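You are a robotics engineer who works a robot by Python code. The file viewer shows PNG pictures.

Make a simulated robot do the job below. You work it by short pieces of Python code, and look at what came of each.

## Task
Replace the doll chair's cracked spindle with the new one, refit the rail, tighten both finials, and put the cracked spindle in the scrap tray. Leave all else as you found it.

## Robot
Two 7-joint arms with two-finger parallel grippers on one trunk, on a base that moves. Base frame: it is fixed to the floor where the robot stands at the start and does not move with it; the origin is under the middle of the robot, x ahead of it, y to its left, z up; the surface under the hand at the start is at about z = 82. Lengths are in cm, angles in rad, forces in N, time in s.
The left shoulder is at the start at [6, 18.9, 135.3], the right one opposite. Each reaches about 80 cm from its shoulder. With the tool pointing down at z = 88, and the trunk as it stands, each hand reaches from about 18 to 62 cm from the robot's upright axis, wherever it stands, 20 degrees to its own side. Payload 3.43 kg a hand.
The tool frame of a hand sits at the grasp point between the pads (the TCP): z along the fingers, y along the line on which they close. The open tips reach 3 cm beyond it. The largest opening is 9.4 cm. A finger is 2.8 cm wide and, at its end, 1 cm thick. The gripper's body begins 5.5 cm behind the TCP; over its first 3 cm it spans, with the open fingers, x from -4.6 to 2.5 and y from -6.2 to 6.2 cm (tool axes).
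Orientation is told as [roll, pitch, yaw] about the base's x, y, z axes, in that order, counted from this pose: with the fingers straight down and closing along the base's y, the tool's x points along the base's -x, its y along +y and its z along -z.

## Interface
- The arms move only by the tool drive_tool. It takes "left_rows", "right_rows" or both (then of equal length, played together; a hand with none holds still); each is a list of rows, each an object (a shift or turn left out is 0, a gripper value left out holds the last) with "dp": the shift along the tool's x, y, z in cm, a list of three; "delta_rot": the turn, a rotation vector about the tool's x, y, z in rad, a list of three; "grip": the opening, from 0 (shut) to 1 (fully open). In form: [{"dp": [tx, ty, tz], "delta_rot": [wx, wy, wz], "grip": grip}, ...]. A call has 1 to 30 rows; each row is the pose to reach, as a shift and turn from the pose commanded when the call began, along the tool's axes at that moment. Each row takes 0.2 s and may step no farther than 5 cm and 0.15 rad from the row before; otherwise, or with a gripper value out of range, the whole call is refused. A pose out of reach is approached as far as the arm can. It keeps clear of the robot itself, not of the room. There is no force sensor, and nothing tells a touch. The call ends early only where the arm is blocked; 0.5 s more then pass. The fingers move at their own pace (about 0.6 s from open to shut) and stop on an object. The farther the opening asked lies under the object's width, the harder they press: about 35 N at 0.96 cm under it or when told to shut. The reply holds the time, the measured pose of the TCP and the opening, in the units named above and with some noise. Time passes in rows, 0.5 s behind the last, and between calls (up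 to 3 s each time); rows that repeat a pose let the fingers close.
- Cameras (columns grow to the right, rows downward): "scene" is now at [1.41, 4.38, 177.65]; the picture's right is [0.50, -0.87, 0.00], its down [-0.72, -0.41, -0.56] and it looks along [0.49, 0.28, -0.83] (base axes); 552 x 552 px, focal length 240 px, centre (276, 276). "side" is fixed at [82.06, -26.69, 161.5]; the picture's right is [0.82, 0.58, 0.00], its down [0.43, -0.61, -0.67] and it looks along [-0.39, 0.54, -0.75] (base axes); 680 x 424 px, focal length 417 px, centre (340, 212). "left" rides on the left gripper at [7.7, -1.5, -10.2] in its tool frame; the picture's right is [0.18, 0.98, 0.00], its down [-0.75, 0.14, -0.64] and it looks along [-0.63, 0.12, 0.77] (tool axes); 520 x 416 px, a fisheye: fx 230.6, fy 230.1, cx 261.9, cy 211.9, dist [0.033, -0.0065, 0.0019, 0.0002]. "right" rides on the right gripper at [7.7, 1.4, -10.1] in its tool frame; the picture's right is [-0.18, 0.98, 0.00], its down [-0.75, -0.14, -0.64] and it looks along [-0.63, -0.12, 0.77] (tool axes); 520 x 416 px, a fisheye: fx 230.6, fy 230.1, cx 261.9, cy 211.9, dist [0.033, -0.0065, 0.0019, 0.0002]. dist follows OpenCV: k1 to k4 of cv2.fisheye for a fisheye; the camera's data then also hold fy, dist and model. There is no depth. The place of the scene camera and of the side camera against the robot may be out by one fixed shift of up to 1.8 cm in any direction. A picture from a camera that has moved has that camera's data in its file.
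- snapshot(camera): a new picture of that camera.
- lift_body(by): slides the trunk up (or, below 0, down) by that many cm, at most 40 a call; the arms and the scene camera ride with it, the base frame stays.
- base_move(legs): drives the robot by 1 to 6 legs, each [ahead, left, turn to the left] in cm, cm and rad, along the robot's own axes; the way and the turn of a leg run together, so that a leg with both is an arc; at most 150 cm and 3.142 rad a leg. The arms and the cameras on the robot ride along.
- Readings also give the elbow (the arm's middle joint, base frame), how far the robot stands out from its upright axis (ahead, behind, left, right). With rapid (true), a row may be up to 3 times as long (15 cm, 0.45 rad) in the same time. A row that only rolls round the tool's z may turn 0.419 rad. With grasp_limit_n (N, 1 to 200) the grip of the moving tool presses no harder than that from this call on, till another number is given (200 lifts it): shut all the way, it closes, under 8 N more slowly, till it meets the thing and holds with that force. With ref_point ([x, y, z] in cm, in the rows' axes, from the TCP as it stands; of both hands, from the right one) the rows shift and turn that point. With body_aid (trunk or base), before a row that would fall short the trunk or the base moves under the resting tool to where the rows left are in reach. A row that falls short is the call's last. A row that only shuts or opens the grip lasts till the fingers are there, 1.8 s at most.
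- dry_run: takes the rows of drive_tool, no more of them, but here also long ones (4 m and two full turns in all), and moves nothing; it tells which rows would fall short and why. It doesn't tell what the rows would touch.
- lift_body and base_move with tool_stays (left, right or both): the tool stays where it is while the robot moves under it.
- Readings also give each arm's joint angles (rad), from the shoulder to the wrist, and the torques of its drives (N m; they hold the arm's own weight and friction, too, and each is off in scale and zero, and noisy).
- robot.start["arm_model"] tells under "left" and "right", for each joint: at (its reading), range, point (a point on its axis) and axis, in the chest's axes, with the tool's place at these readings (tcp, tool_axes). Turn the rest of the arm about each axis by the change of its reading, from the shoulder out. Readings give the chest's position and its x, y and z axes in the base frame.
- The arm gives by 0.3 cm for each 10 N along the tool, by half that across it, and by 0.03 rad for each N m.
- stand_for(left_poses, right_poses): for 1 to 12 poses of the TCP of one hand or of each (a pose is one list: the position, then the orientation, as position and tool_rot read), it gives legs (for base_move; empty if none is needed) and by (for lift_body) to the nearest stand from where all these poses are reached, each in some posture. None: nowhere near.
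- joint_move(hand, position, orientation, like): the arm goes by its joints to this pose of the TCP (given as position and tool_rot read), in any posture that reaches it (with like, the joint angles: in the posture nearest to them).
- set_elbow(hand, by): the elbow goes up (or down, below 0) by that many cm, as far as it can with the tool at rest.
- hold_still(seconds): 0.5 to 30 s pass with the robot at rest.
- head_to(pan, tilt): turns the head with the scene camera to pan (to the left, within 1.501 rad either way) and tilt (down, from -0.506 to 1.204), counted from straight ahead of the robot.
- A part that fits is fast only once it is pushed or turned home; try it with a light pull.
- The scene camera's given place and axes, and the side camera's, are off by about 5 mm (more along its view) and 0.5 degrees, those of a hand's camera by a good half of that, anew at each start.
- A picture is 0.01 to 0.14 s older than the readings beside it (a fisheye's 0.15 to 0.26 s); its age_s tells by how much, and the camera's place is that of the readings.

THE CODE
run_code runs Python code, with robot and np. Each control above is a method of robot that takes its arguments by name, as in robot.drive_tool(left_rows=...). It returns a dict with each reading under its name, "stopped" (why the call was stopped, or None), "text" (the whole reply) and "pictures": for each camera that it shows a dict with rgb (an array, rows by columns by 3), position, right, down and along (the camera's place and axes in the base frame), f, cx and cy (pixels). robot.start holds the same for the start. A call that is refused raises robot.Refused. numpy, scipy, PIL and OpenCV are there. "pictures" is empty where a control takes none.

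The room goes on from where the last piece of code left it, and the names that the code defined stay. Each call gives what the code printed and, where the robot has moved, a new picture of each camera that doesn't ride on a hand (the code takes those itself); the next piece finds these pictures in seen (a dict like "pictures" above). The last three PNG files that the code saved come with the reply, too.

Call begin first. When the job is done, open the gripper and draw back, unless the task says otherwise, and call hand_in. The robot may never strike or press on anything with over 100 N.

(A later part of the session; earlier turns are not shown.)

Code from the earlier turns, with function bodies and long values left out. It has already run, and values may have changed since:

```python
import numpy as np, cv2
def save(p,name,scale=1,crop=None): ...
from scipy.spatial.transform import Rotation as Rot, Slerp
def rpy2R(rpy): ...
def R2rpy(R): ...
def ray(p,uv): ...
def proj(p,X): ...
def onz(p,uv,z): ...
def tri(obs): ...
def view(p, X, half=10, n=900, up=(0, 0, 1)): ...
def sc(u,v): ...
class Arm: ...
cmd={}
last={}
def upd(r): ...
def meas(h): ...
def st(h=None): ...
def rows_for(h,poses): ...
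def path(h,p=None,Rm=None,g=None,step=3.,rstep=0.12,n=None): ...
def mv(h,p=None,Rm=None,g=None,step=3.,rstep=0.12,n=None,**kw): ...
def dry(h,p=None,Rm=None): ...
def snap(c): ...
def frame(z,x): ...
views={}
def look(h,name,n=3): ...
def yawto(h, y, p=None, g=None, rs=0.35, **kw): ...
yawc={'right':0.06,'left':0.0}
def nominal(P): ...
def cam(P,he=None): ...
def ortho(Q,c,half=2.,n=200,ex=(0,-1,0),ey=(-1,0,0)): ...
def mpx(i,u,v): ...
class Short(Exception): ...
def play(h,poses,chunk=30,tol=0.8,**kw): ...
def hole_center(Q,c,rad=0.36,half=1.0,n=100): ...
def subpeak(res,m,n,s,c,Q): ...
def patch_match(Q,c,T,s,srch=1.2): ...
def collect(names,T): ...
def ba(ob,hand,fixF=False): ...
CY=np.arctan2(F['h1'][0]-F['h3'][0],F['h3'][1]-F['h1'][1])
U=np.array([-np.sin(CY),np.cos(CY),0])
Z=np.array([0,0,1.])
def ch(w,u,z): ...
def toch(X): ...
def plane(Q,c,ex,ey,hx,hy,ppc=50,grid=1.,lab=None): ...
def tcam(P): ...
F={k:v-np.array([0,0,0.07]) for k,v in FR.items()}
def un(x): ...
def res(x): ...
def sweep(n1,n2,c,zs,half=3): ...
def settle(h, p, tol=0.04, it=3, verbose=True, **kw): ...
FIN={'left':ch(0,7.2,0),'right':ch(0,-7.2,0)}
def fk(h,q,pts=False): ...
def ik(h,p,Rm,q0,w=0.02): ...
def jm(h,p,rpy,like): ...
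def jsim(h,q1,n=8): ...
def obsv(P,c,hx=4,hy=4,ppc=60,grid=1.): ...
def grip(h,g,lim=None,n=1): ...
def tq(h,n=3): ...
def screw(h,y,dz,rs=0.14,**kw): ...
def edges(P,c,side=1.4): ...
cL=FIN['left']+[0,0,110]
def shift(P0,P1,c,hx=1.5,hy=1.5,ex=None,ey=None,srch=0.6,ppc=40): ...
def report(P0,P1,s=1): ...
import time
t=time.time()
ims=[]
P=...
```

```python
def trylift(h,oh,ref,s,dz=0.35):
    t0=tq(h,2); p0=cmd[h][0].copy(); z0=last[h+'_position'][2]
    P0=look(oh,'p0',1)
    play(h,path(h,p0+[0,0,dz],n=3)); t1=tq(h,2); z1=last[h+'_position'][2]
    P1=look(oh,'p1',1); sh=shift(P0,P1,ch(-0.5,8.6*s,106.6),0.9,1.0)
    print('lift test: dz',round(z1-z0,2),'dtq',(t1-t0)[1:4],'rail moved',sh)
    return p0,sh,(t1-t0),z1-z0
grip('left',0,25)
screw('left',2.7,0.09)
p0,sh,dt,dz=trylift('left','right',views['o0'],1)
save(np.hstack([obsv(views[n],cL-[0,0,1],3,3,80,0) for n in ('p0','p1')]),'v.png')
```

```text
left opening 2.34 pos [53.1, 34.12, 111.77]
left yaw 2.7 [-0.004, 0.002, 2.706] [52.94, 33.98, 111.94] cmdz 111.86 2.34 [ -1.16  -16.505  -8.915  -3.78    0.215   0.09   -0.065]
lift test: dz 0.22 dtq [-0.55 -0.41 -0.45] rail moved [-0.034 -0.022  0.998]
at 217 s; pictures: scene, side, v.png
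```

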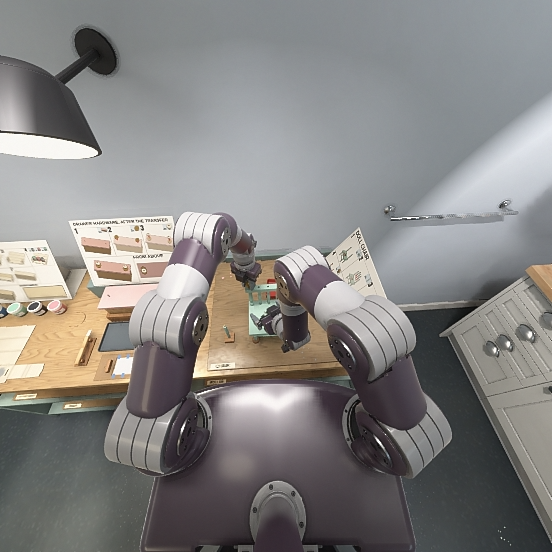

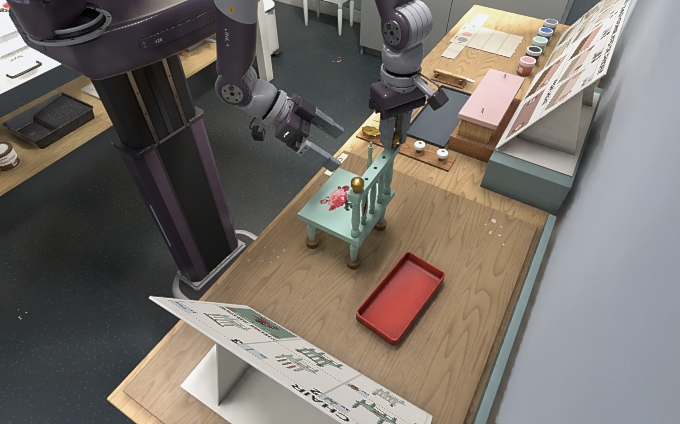

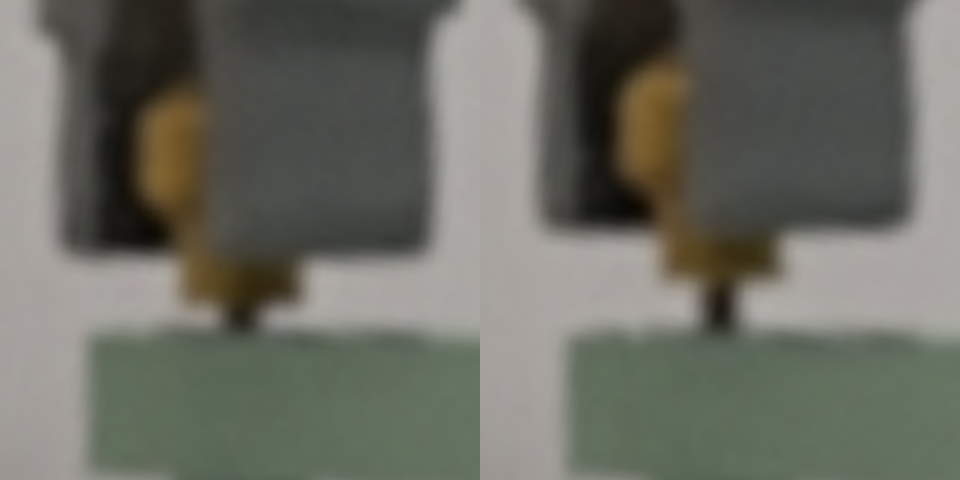

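```python
ims=[]
for k in range(3):
    mv('left',cmd['left'][0]+[0,0,0.5],n=3)
    P=look('right','p%d'%k,1); ims.append(obsv(P,cL,2.5,3.5,80,1))
save(np.hstack(ims),'v.png')
```

```text
left at [ 52.92  34.03 112.83] [-0.002, 0.003, 2.702] err [-0.23  0.14  0.12] rerr [ 0.1 -0.4  0.2] open 2.34
left at [ 52.86  34.   113.24] [-0.002, 0.001, 2.702] err [-0.29  0.11  0.03] rerr [ 0.1 -0.2  0.2] open 2.34
left at [ 53.12  33.99 113.75] [-0.002, 0.003, 2.702] err [-0.03  0.1   0.04] rerr [ 0.1 -0.4  0.2] open 2.34
at 222 s; pictures: scene, side, v.png
```

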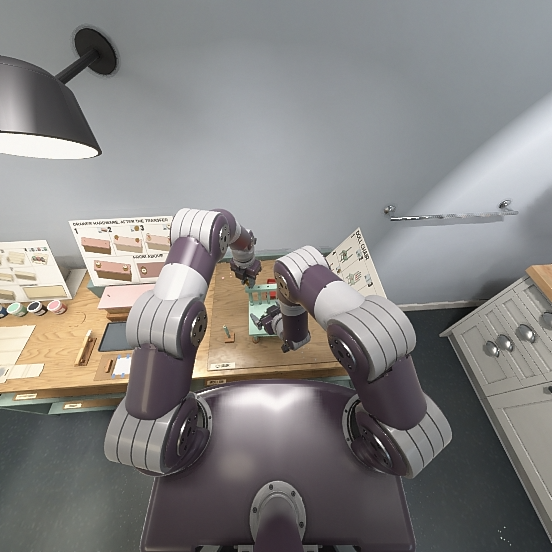

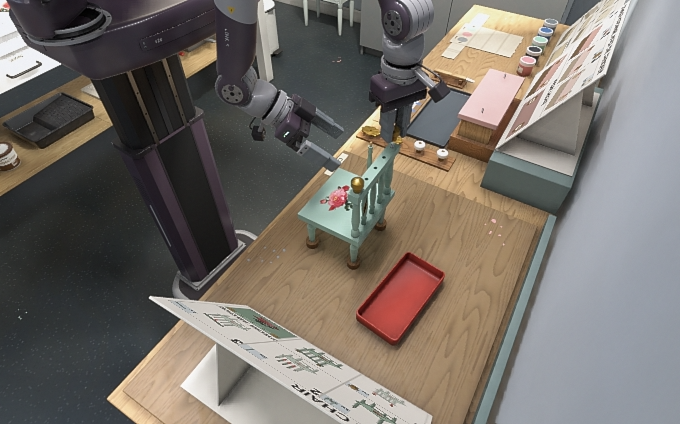

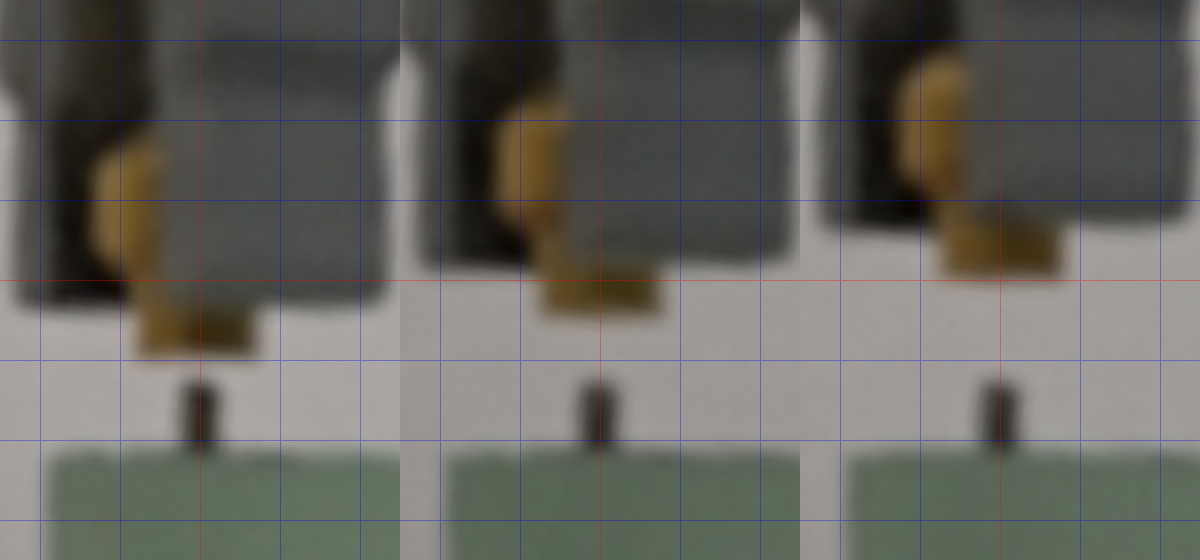

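```python
finL_hold=look('left','finL_hold',1)
mv('left',cmd['left'][0]+[0,0,4])
mv('right',(42,12,120),(0,-0.9,0.24))
yawto('left',-1.5)
def lift(by):
    r=upd(robot.lift_body(by=by)); print('trunk',r['trunk travel left (down, up)'],r['stopped'])
    for h in cmd: cmd[h]=[meas(h)[0],cmd[h][1]]
mv('left',(54,47,117))
lift(-6)
PARK={'left':np.array([54,47.,0])}
mv('left',(54,47,100)); 
mv('left',(54,47,88),step=2); st('left')
save(look('left','x',1),'l.png',2)
```

```text
left at [ 52.81  34.03 117.74] [-0.002, 0.003, 2.702] err [-0.34  0.14  0.03] rerr [ 0.1 -0.4  0.2] open 2.34
right at [ 42.06  11.91 119.87] [0.007, -0.899, 0.238] err [ 0.06 -0.09 -0.13] rerr [0.4 0.2 0.3] open 9.44
left at [ 53.8   47.05 117.2 ] [0.0, 0.003, -1.504] err [-0.2   0.05  0.2 ] rerr [ 0.3  0.  -0.4] open 2.34
trunk [-93.2, 5.7] None
left at [ 53.81  47.2  100.08] [0.0, 0.003, -1.504] err [-0.19  0.2   0.08] rerr [ 0.3  0.  -0.4] open 2.34
left at [54.06 46.99 88.3 ] [0.0, 0.003, -1.504] err [ 0.06 -0.01  0.3 ] rerr [ 0.3  0.  -0.4] open 2.34
left [54.06, 46.99, 88.3] [0.0, 0.003, -1.504] open 2.34 q [0.094, 1.569, 0.197, 0.81, -0.007, 0.564, -1.595] tq [0.03, -17.71, -8.64, -3.65, 0.0, -0.12, -0.11] elb [36.67, 45.39, 129.92]
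at 237 s; pictures: scene, side, l.png
```

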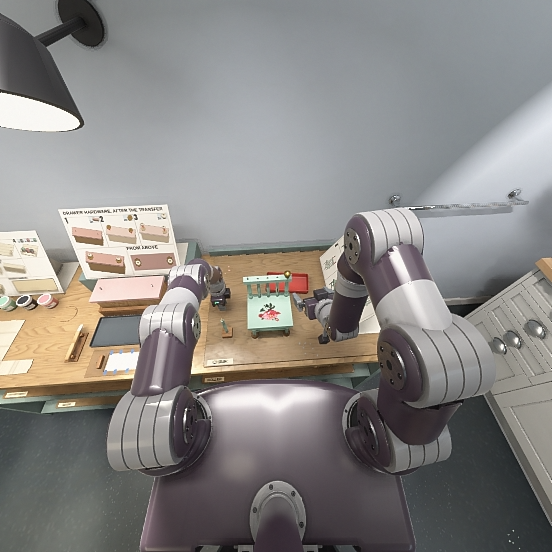

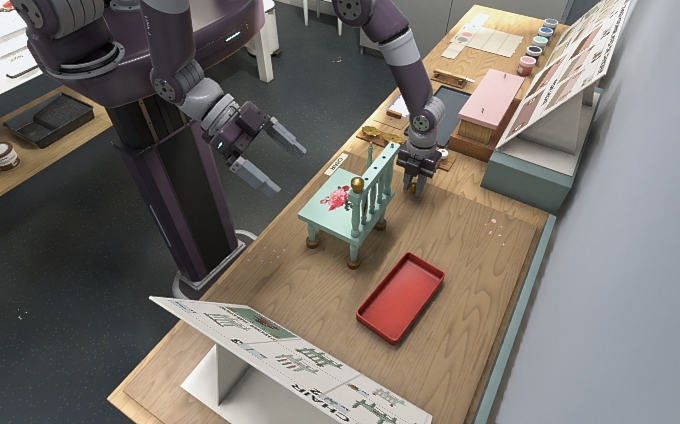

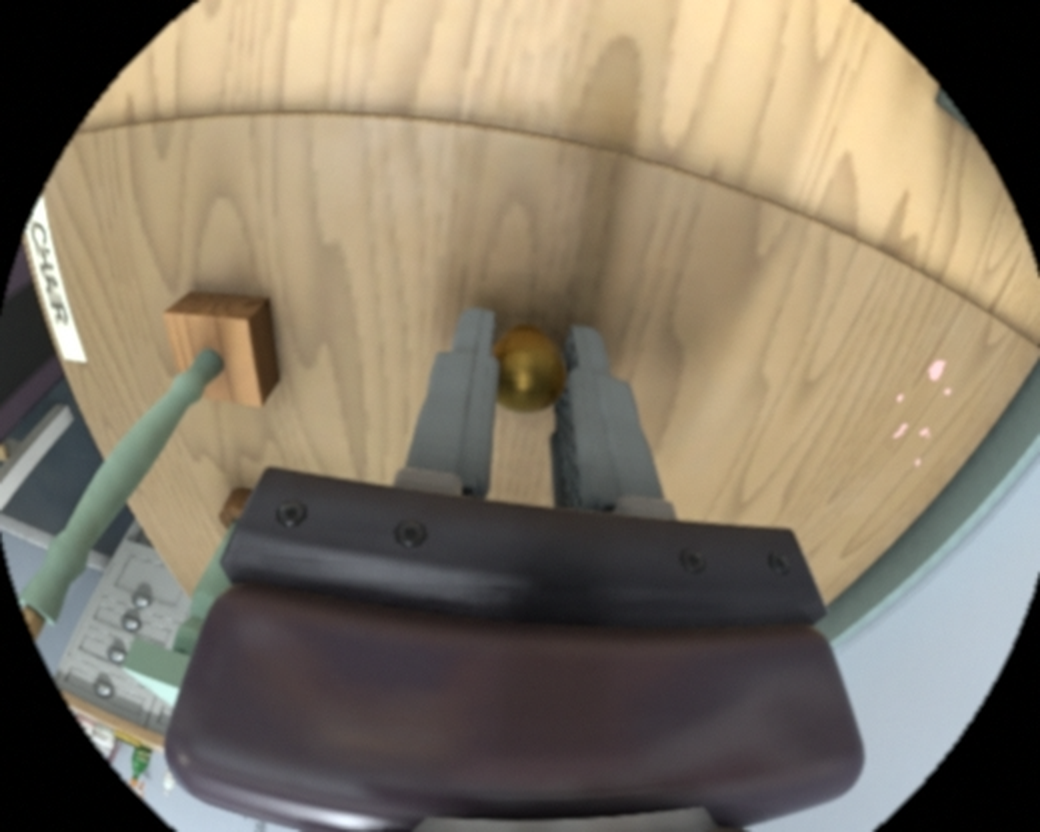

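```python
def jac(h,q):
    p0,Ra=fk(h,q); J=np.zeros((6,7))
    for i in range(7):
        d=np.array(q,float); d[i]+=1e-4; p,Rb=fk(h,d)
        J[:3,i]=(p-p0)/1e-4/100; J[3:,i]=Rot.from_matrix(Rb@Ra.T).as_rotvec()/1e-4
    return J
def force(h,dt):
    J=jac(h,last[h+'_joint angles']); w=1/np.array([.5,.6,.5,.35,.08,.08,.05])
    A=np.vstack([(-J.T)*w[:,None],np.diag([0,0,0,3,3,3.])]); b=np.concatenate([dt*w,np.zeros(6)])
    return np.linalg.lstsq(A,b,rcond=None)[0]
def press(h,zmin,step=0.15,fmax=4.,t0=None,verbose=True):
    t0=tq(h,3) if t0 is None else t0
    while last[h+'_position'][2]>zmin:
        play(h,path(h,cmd[h][0]-[0,0,step],n=1))
        f=force(h,tq(h,2)-t0)
        if verbose: print('cmd z %.2f'%cmd[h][0][2],last[h+'_position'],'F',np.round(f[:3],1),last[h+'_opening'])
        if f[2]>fmax: return True
    return False
mv('left',(54,47,87.1),step=0.5)
print(press('left',86.0))
```

```text
left at [54.03 47.18 87.29] [-0.002, 0.003, -1.504] err [0.03 0.18 0.19] rerr [ 0.3  0.2 -0.4] open 2.34
cmd z 86.95 [53.94, 47.12, 87.17] F [0.1 0.3 0.3] 2.34
cmd z 86.80 [53.95, 47.34, 87.06] F [ 0.   0.1 -0. ] 2.34
cmd z 86.65 [53.83, 47.1, 86.81] F [-0.1 -0.   0. ] 2.34
cmd z 86.50 [53.84, 47.03, 86.78] F [-0.1  0.5  2.4] 2.34
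cmd z 86.35 [53.85, 47.04, 86.77] F [-0.8 -0.3  6.2] 2.34
True
at 247 s; pictures: scene, side
```

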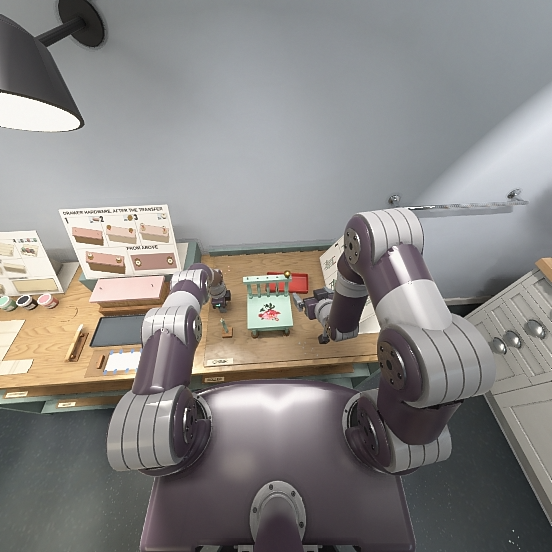

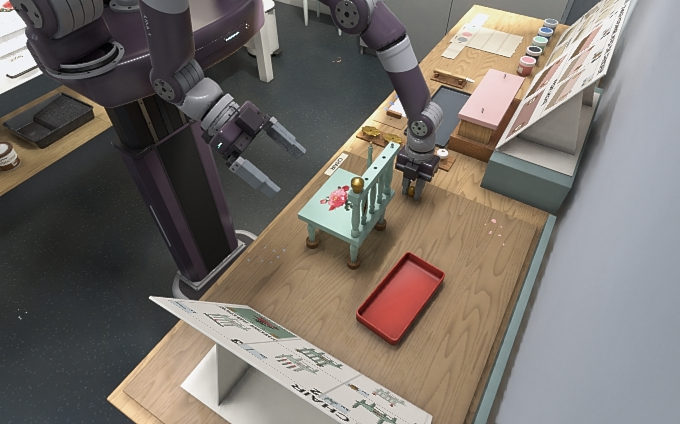

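```python
ZT=83.05
mv('left',cmd['left'][0]+[0,0,0.17],n=1)
PARK['left']=meas('left')[0].copy(); PARKcmd={'left':[cmd['left'][0].copy(),cmd['left'][1].copy()]}
play('left',[(cmd['left'][0],cmd['left'][1],g) for g in (0.25,0.28,0.32,0.38,0.45)])
P=look('left','parkL',1)
mv('left',cmd['left'][0]+[0,0,5],step=1.5)
P2=look('left','parkL2',1)
save(np.hstack([P['rgb'][100:280,160:360],P2['rgb'][100:280,160:360]]),'v.png',3)
mv('left',(54,47,112))
```

```text
left at [53.85 47.04 86.78] [-0.002, 0.003, -1.504] err [-0.15  0.04  0.26] rerr [ 0.3  0.2 -0.4] open 2.34
left at [53.91 47.25 91.8 ] [0.004, 0.001, -1.503] err [-0.09  0.25  0.28] rerr [ 0.1 -0.4 -0.3] open 4.15
left at [ 53.89  47.16 112.24] [0.004, 0.001, -1.503] err [-0.11  0.16  0.24] rerr [ 0.1 -0.4 -0.3] open 4.15
at 254 s; pictures: scene, side, v.png
```

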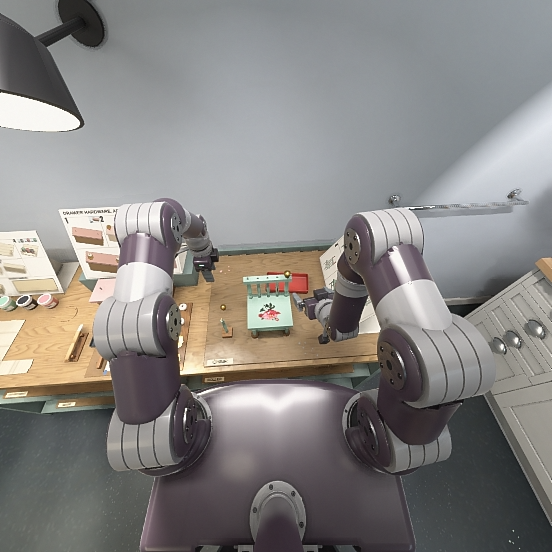

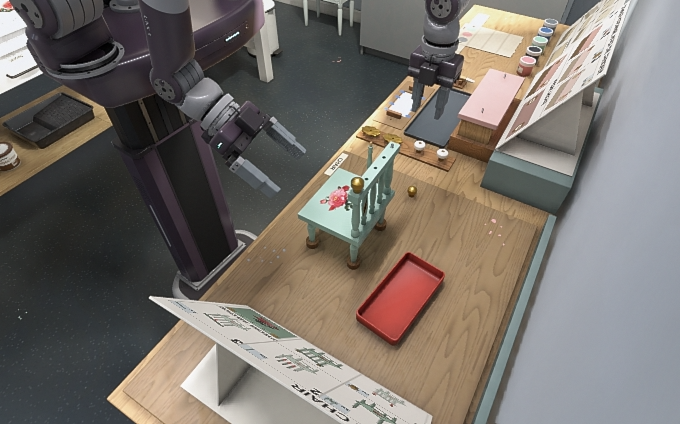

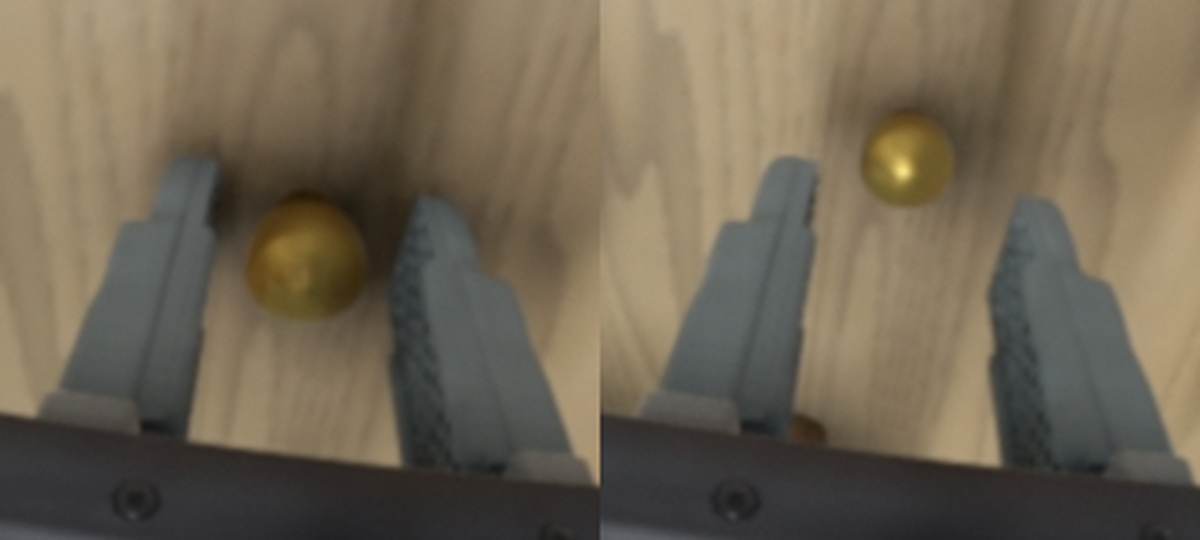

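```python
def jgo(h,p,rpy,seed,zmin=None):
    q,e=ik(h,p,rpy,seed); q0=np.array(last[h+'_joint angles'])
    Ps=np.array([fk(h,q0+(q-q0)*s)[0] for s in np.linspace(0,1,12)])
    print(h,q,round(e,3),'box',Ps.min(0),Ps.max(0))
    assert e<0.05
    if zmin is not None: assert Ps[:,2].min()>zmin
    jm(h,p,rpy,q)
mv('right',(44,8,119),(0,-0.9,0.1))
jgo('right',(44,8,119),(0,0,0.1),[-0.1,0.6,0.2,1.7,0,0.6,0],114)
mv('left',(46,44,119),(0,0,-1.5),g=1); yawto('left',-0.05)
jgo('left',(46,44,119),(0,-0.9,0.04),[0.04,0.5,0.6,2.0,0,-1,0],114)
mv('right',FIN['right']+[0,0,116],(0,0,0.1),g=0.45)
mv('left',(42,27,116),(0,-0.9,-0.4))
mv('left',(42,25.5,109),(0,-0.9,-0.44))
yawto('right',-2.5+0.0)
settle('right',FIN['right']+[0,0,114.6]); st()
cR=FIN['right']+[0,0,110]
P=look('left','q0',1); save(P,'l.png',2); save(obsv(P,cR),'v.png')
```

```text
right at [ 43.89   7.8  119.16] [0.003, -0.898, 0.1] err [-0.11 -0.2   0.16] rerr [0.2 0.2 0.2] open 9.44
right [-0.094  0.479  0.229  1.849 -0.002  0.583 -0.002] 0.0 box [ 43.664   7.681 116.382] [ 45.277   8.    119.107]
jm err [ 0.06 -0.04 -0.04]
right [44.06, 7.96, 118.96] [-0.004, 0.002, 0.098] open 9.44 q [-0.091, 0.459, 0.257, 1.843, -0.007, 0.583, 0.003] tq [0.5, -15.18, -5.84, -3.38, -0.07, -0.05, -0.11] elb [25.97, 6.42, 160.47]
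left at [ 46.    44.04 119.18] [0.0, 0.002, -1.504] err [0.   0.04 0.18] rerr [ 0.2  0.  -0.4] open 9.41
left [ 0.05   0.323  0.57   2.211 -0.014 -0.862  0.002] 0.0 box [ 45.694  43.93  116.24 ] [ 47.353  44.115 119.337]
jm err [ 0.08 -0.01  0.01]
left [46.08, 43.99, 119.01] [0.0, -0.899, 0.042] open 9.41 q [0.044, 0.276, 0.635, 2.173, -0.007, -0.841, 0.0] tq [-0.5, -10.64, -7.25, -2.94, 0.07, -0.84, -0.1] elb [24.87, 43.15, 158.73]
right at [ 54.04  19.7  116.21] [-0.002, 0.004, 0.096] err [-0.1   0.03  0.21] rerr [-0.2  0.4 -0.4] open 4.22
left at [ 41.89  26.96 115.87] [-0.002, -0.901, -0.392] err [-0.11 -0.04 -0.13] rerr [-0.2 -0.   0.6] open 9.41
left at [ 42.2   25.59 108.87] [0.001, -0.898, -0.439] err [ 0.2   0.09 -0.13] rerr [0.1 0.2 0.2] open 9.41
right settled err [-0.104 -0.003  0.125] cmd off [0.029 0.014 0.257]
left [42.2, 25.6, 108.9] [0.001, -0.898, -0.439] open 9.41 q [-0.433, 0.59, 0.81, 1.925, -0.007, -1.08, -0.003] tq [-0.28, -11.59, -6.66, -1.03, -0.01, -1.01, -0.06] elb [28.7, 32.19, 149.27]
right [54.03, 19.67, 114.73] [-0.002, -0.001, -2.498] open 4.22 q [-0.304, 0.894, 0.168, 1.253, 0.002, 0.826, 2.803] tq [0.46, -20.67, -7.67, -5.0, 0.03, -0.01, 0.0] elb [32.83, 12.8, 151.5]
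at 274 s; pictures: scene, side, l.png, v.png
```

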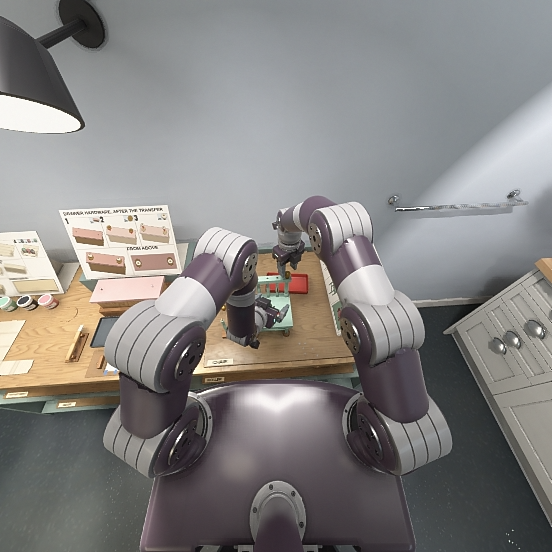

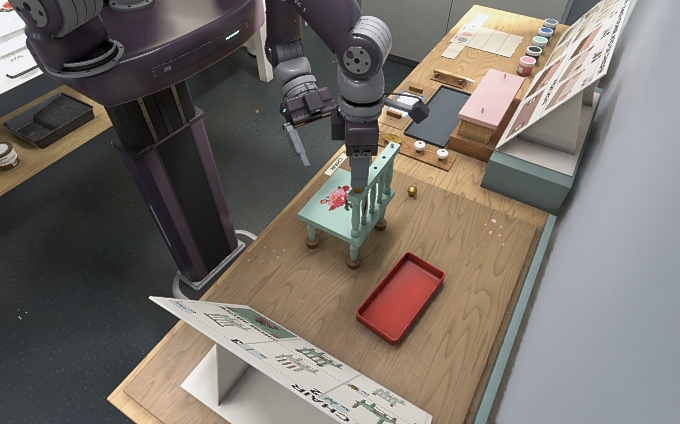

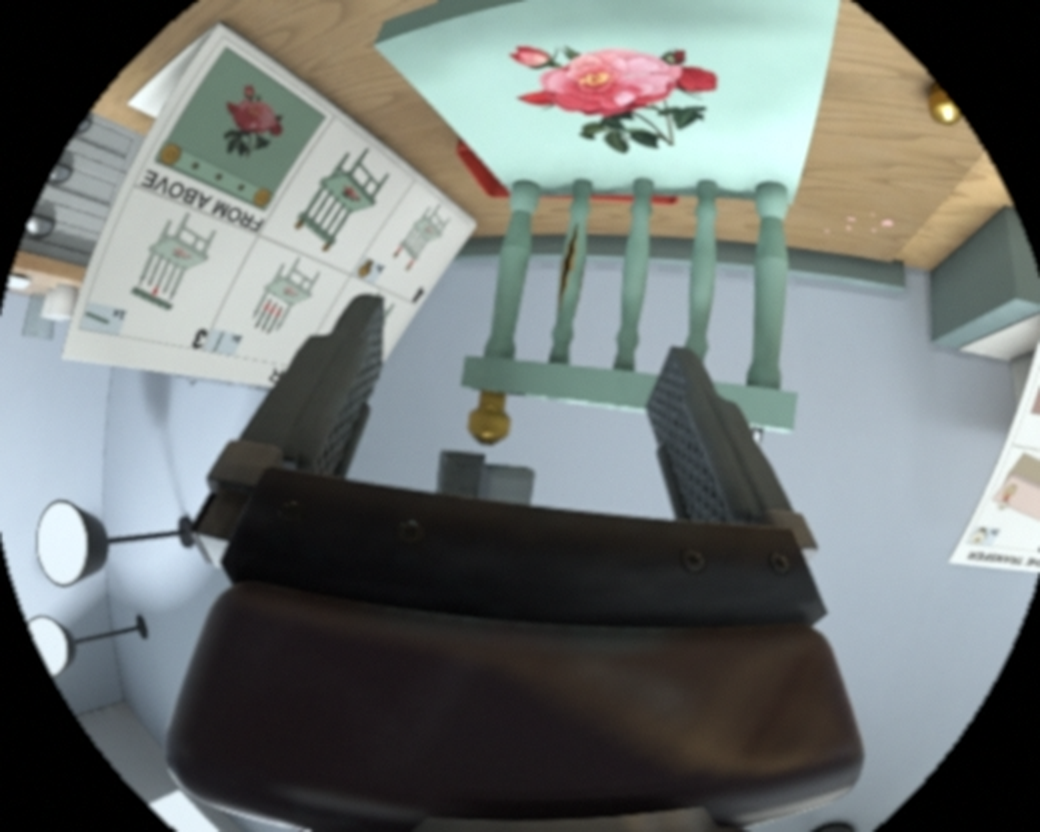

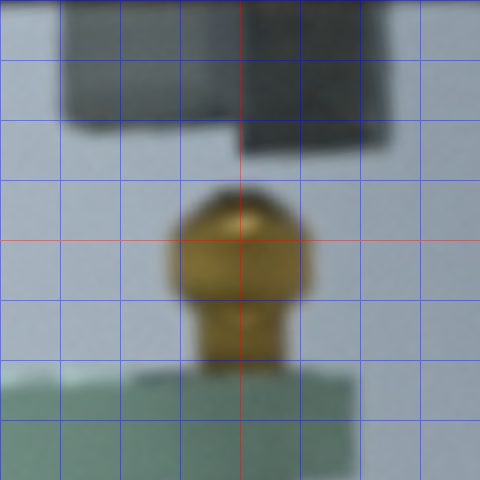

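```python
mv('right',cmd['right'][0]-[0,0,3.2],step=1.5)
settle('right',FIN['right']+[0,0,111.45])
t0=tq('right',4)
grip('right',0,25)
print(force('right',tq('right',3)-t0))
for y in np.arange(-2.47,-2.0,0.03):
    yawto('right',y); t=tq('right',2); print(round(y,3),last['right_tool_rot'][2],round(t[6]-t0[6],3),np.round(force('right',t-t0)[:3],1))
```

```text
right at [ 54.12  19.58 111.56] [-0.002, -0.002, -2.498] err [-0.05 -0.11 -0.1 ] rerr [0.  0.3 0.2] open 4.22
right settled err [ 0.111 -0.003  0.04 ] cmd off [0.04  0.159 0.18 ]
right opening 2.35 pos [54.25, 19.67, 111.5]
[-0.672 -0.332 -0.532  0.085 -0.067 -0.025]
-2.47 -2.473 -0.045 [ 1.9 -1.1  0.9]
-2.44 -2.441 -0.05 [ 1.1 -1.1 -0.1]
-2.41 -2.414 -0.015 [ 1.1 -0.8  0.3]
-2.38 -2.379 -0.01 [ 1.1 -0.3 -0.9]
-2.35 -2.352 0.015 [ 0.4  0.3 -4.2]
-2.32 -2.318 -0.06 [-0.2  0.6 -4.3]
-2.29 -2.293 -0.045 [-0.2  0.3 -4. ]
-2.26 -2.262 -0.14 [-0.3  0.2 -4. ]
-2.23 -2.233 -0.03 [ 0.2  0.7 -3.7]
-2.2 -2.202 -0.045 [ 0.4 -0.5 -1.8]
-2.17 -2.171 -0.075 [ 0.4  0.7 -3.6]
-2.14 -2.139 -0.09 [ 0.7 -0.2 -2.9]
-2.11 -2.113 -0.03 [ 0.4  0.1 -3.8]
-2.08 -2.078 -0.075 [ 0.8  0.3 -2.6]
-2.05 -2.055 -0.055 [ 0.3  0.2 -3.8]
-2.02 -2.018 -0.07 [-0.2  1.4 -6.3]
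at 310 s; pictures: scene, side
```

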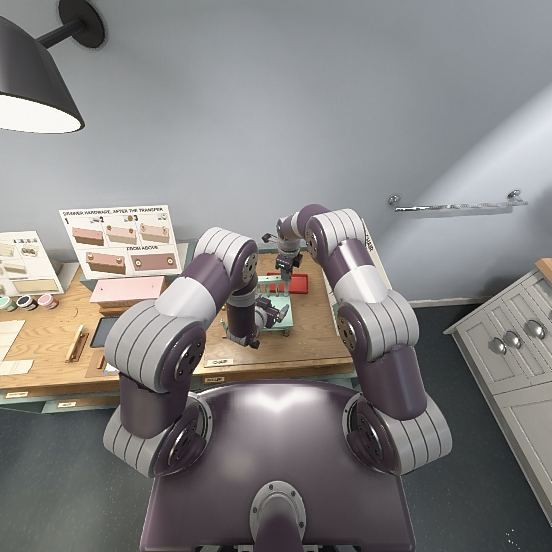

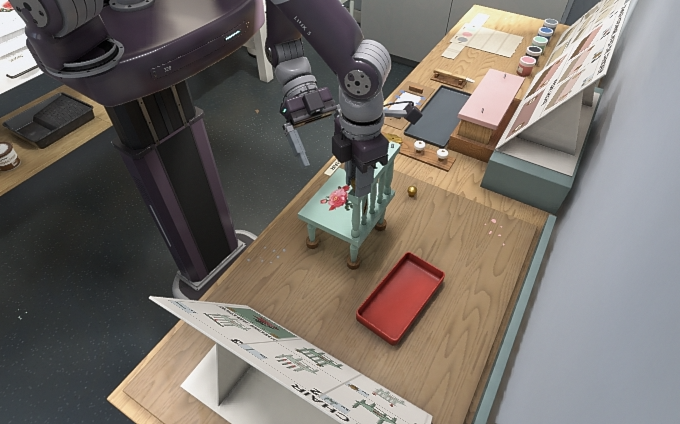

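```python
def edgesR(P): return edges(P,cR,side=-1.4)
print(edgesR(views['q0']))
screw('right',2.7,0.0); P=look('left','o',1); report(views['q0'],P,-1); ims=[obsv(P,cR,3,3,80,0)]
for k in range(2):
    grip('right',0.45); yawto('right',-2.55); grip('right',0,25)
    screw('right',2.7,0.085); P=look('left','o',1); report(views['q0'],P,-1); ims.append(obsv(P,cR,3,3,80,0))
p0,sh,dt,dz=trylift('right','left',None,-1,0.25); print(force('right',dt))
ims.append(obsv(views['p1'],cR,3,3,80,0))
save(np.hstack(ims),'v.png',0.8)
```

```text
(110.84, 107.822)
right yaw 2.7 [0.003, 0.0, 2.705] [54.2, 19.81, 111.65] cmdz 111.63 2.35 [ -0.255 -20.735  -7.395  -4.35    0.2     0.075  -0.045]
finial [-0.165  0.116  0.615]; rail end [-0.113  0.102  0.994]; post foot [-0.057  0.014  0.986]; rose [-0.125 -0.036  0.997]; 
right opening 4.25 pos [54.2, 19.79, 111.78]
right opening 2.32 pos [54.28, 19.76, 111.91]
right yaw 2.7 [0.001, 0.005, 2.706] [54.21, 19.78, 111.96] cmdz 111.71 2.32 [ -1.115 -18.49   -6.43   -3.02    0.63    0.265  -0.03 ]
finial [-0.258  0.22   0.608]; rail end [-0.171  0.107  0.99 ]; post foot [-0.131  0.033  0.971]; rose [-0.117 -0.032  0.997]; 
right opening 4.22 pos [54.18, 19.86, 111.67]
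right opening 2.34 pos [54.11, 19.8, 111.74]
right yaw 2.7 [0.002, 0.001, 2.704] [54.25, 19.72, 111.75] cmdz 111.8 2.34 [ -0.9   -18.865  -6.505  -3.6     0.485   0.155  -0.055]
finial [-0.274  0.264  0.596]; rail end [-0.181  0.083  0.982]; post foot [-0.139  0.017  0.975]; rose [-0.109 -0.021  0.998]; 
lift test: dz 0.09 dtq [-3.5   -2.41  -2.265] rail moved [0.068 0.045 0.998]
[-2.302  2.35  -6.741  0.29  -0.104  0.036]
at 357 s; pictures: scene, side, v.png
```

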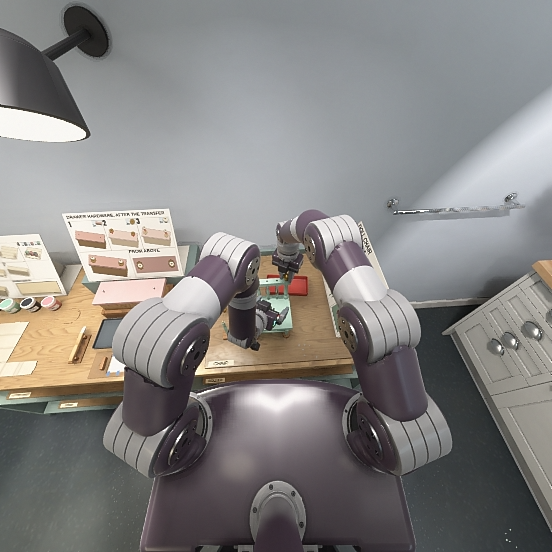

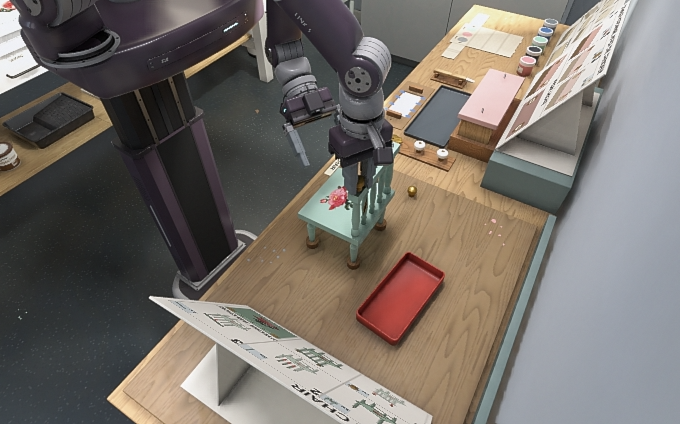

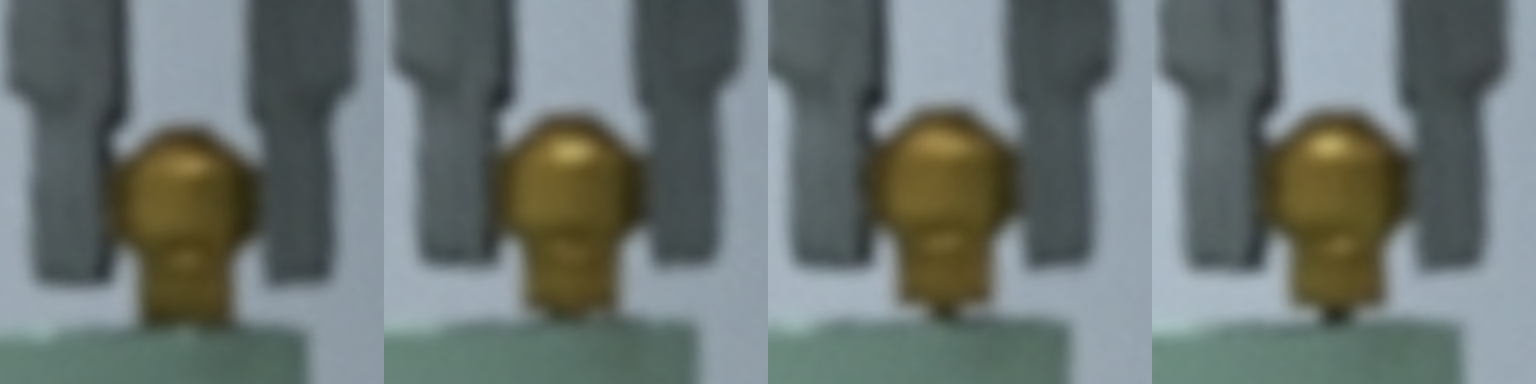

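```python
mv('right',p0,n=2)
grip('right',0.45); yawto('right',-2.55); settle('right',FIN['right']+[0,0,111.7]); grip('right',0,25)
screw('right',2.7,0.085)
p0,sh,dt,dz=trylift('right','left',None,-1,0.3); print(force('right',dt))
save(np.hstack([obsv(views[n],cR,3,3,80,0) for n in ('p0','p1')]),'v.png',0.8)
```

```text
right at [ 54.28  19.68 111.82] [0.003, 0.001, 2.7] err [ 0.1  -0.15  0.02] rerr [-0.3  0.  -0. ] open 2.34
right opening 4.23 pos [54.22, 19.87, 111.88]
right settled err [-0.049  0.037 -0.02 ] cmd off [-0.016  0.02  -0.017]
right opening 2.35 pos [54.18, 19.5, 111.65]
right yaw 2.7 [0.002, 0.0, 2.706] [54.06, 19.59, 111.8] cmdz 111.77 2.35 [  0.565 -21.315  -7.745  -4.555  -0.045   0.03    0.015]
lift test: dz 0.21 dtq [-0.04  -0.135 -0.16 ] rail moved [ 0.001 -0.005  0.999]
[-0.497  0.635 -0.17  -0.094 -0.07  -0.011]
at 382 s; pictures: scene, side, v.png
```

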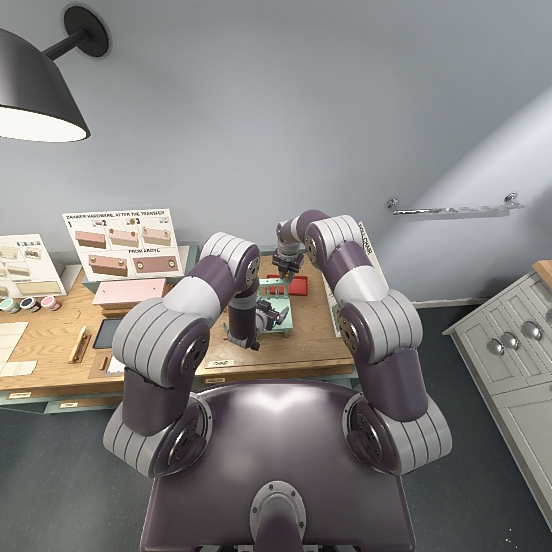

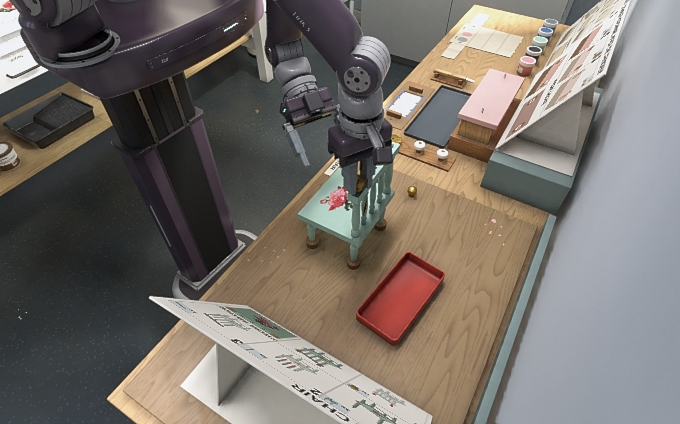

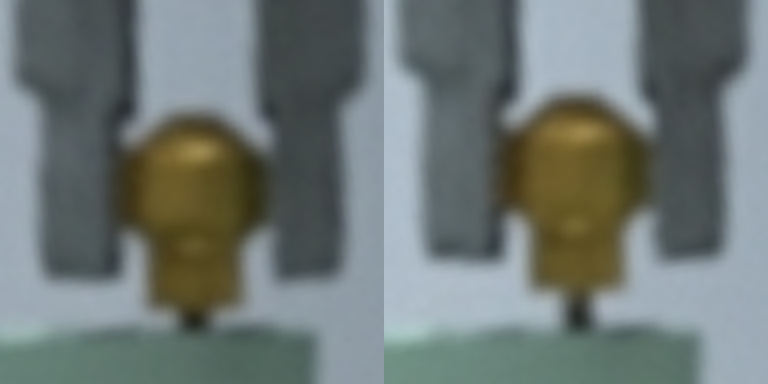

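```python
mv('right',cmd['right'][0]+[0,0,1.7],n=6)
P=look('left','p2',1); print(meas('right')[0]); save(obsv(P,cR,2.5,3.5,80,1),'v.png')
mv('right',cmd['right'][0]+[0,0,2.5])
yawto('right',1.57)
mv('right',(55,9.3,116))
mv('left',(42,34,118),(0,-0.9,-0.2))
mv('right',(55,9.3,100)); mv('right',(55,9.3,88),step=2); mv('right',(55,9.3,87.2),step=0.5); st('right')
print(press('right',86.0,fmax=2))
```

```text
right at [ 54.15  19.74 113.76] [0.002, 0.0, 2.704] err [ 0.03  0.05 -0.01] rerr [-0.2  0.1  0.4] open 2.34
[ 54.17  19.74 113.76]
right at [ 54.14  19.75 116.39] [0.002, 0.0, 2.704] err [0.02 0.06 0.12] rerr [-0.2  0.1  0.4] open 2.34
right at [ 55.     9.13 115.96] [0.004, -0.001, 1.576] err [ 0.   -0.17 -0.04] rerr [0.1 0.4 0.6] open 2.34
left at [ 42.09  33.92 118.18] [-0.01, -0.898, -0.194] err [ 0.09 -0.08  0.18] rerr [-0.6  0.3 -0.2] open 9.41
right at [55.05  9.2  99.87] [0.0, -0.002, 1.566] err [ 0.05 -0.1  -0.13] rerr [ 0.2 -0.  -0.4] open 2.34
right at [55.12  9.2  87.95] [-0.001, -0.002, 1.566] err [ 0.12 -0.1  -0.05] rerr [ 0.2 -0.1 -0.4] open 2.34
right at [55.09  9.24 87.18] [0.0, -0.002, 1.566] err [ 0.09 -0.06 -0.02] rerr [ 0.2 -0.  -0.4] open 2.34
right [55.09, 9.24, 87.18] [0.0, -0.002, 1.566] open 2.34 q [-0.094, 1.761, 0.166, 0.529, 0.002, 0.682, -1.473] tq [0.69, -21.78, -6.52, -3.72, 0.01, -0.07, -0.05] elb [35.24, 7.39, 126.58]
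cmd z 87.05 [55.02, 9.39, 87.1] F [-0.   0.   0.4] 2.34
cmd z 86.90 [54.97, 9.3, 86.85] F [0.1 0.1 0.7] 2.34
cmd z 86.75 [55.0, 9.33, 86.75] F [-0.1 -0.1  1.1] 2.34
cmd z 86.60 [55.04, 9.38, 86.73] F [-2.1 -0.1  5.8] 2.34
True
at 401 s; pictures: scene, side, v.png
```

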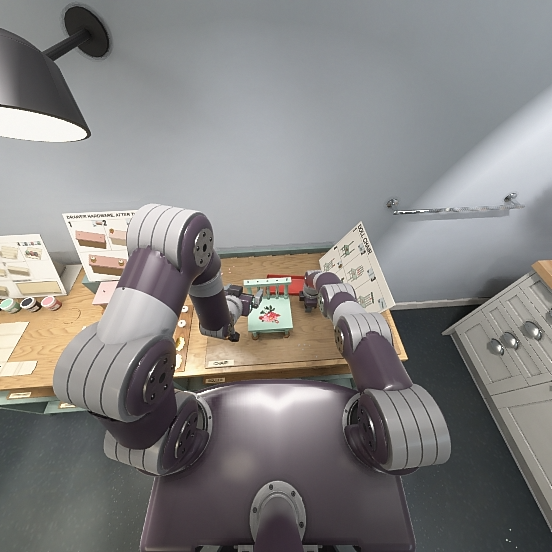

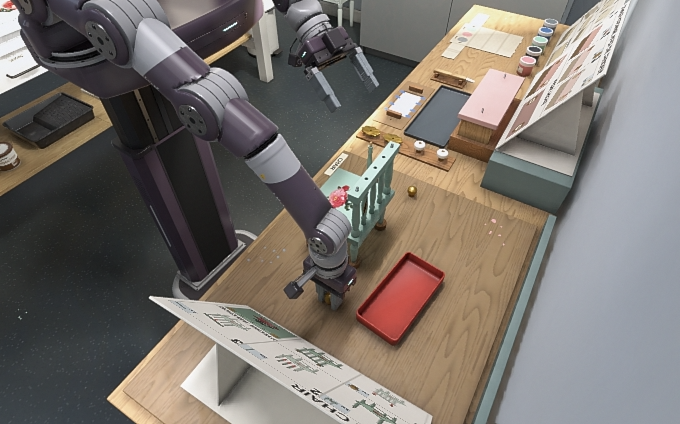

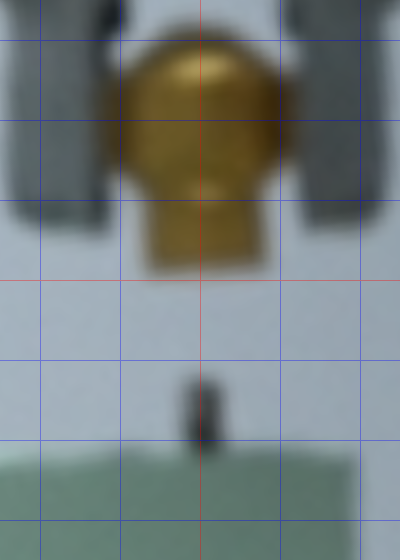

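```python
mv('right',cmd['right'][0]+[0,0,0.13],n=1)
PARK['right']=meas('right')[0].copy(); PARKcmd['right']=[cmd['right'][0].copy(),cmd['right'][1].copy()]
play('right',[(cmd['right'][0],cmd['right'][1],g) for g in (0.25,0.28,0.32,0.38,0.45)])
P=look('right','parkR',1)
mv('right',cmd['right'][0]+[0,0,5],step=1.5)
P2=look('right','parkR2',1)
save(np.hstack([P['rgb'][100:280,160:360],P2['rgb'][100:280,160:360]]),'v.png',2)
mv('right',(54,9.3,114))
YR=CY+np.pi/2
mv('right',ch(0,0,113),(0,0,YR),g=0.5); yawc['right']=YR
mv('left',(41.5,26.5,114),(0,-0.9,-0.1))
mv('left',(41.5,26.5,106),(0,-0.9,-0.05))
settle('right',ch(0,0,112)); st()
P=look('left','f0',2); save(plane(cam(P),ch(0,0,104),-U,-Z,10,10),'l.png')
P=look('right','r0',2); save(P,'r.png',2)
```

```text
right at [55.03  9.38 86.73] [-0.003, -0.001, 1.568] err [0.03 0.08 0.  ] rerr [ 0.1 -0.3 -0.2] open 2.36
right at [54.84  9.32 91.74] [0.003, -0.002, 1.57] err [-0.16  0.02  0.01] rerr [0.2 0.3 0. ] open 4.24
right at [ 54.02   9.33 113.98] [0.003, -0.002, 1.57] err [ 0.02  0.03 -0.02] rerr [0.2 0.3 0. ] open 4.24
right at [ 53.59  26.84 112.94] [0.0, 0.002, 1.646] err [-0.01 -0.01 -0.06] rerr [-0.2 -0.   0.1] open 4.73
left at [ 41.62  26.45 114.18] [0.004, -0.9, -0.1] err [ 0.12 -0.05  0.18] rerr [ 0.2 -0.   0.3] open 9.41
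left at [ 41.57  26.45 106.03] [0.006, -0.899, -0.055] err [ 0.07 -0.05  0.03] rerr [ 0.4  0.1 -0. ] open 9.41
right settled err [0.038 0.007 0.01 ] cmd off [0.115 0.086 0.005]
left [41.54, 26.47, 106.06] [0.004, -0.897, -0.054] open 9.41 q [-0.663, 0.733, 0.874, 1.733, 0.539, -1.066, 0.126] tq [-0.45, -12.14, -6.15, -1.06, 0.11, -1.03, -0.07] elb [26.66, 26.1, 145.72]
right [53.64, 26.86, 112.01] [-0.002, 0.002, 1.646] open 4.73 q [-0.44, 1.018, 0.267, 1.004, -0.005, 0.85, -1.201] tq [0.32, -21.9, -7.8, -5.05, -0.04, -0.01, -0.03] elb [32.93, 17.26, 147.58]
at 418 s; pictures: scene, side, v.png, l.png, r.png
```

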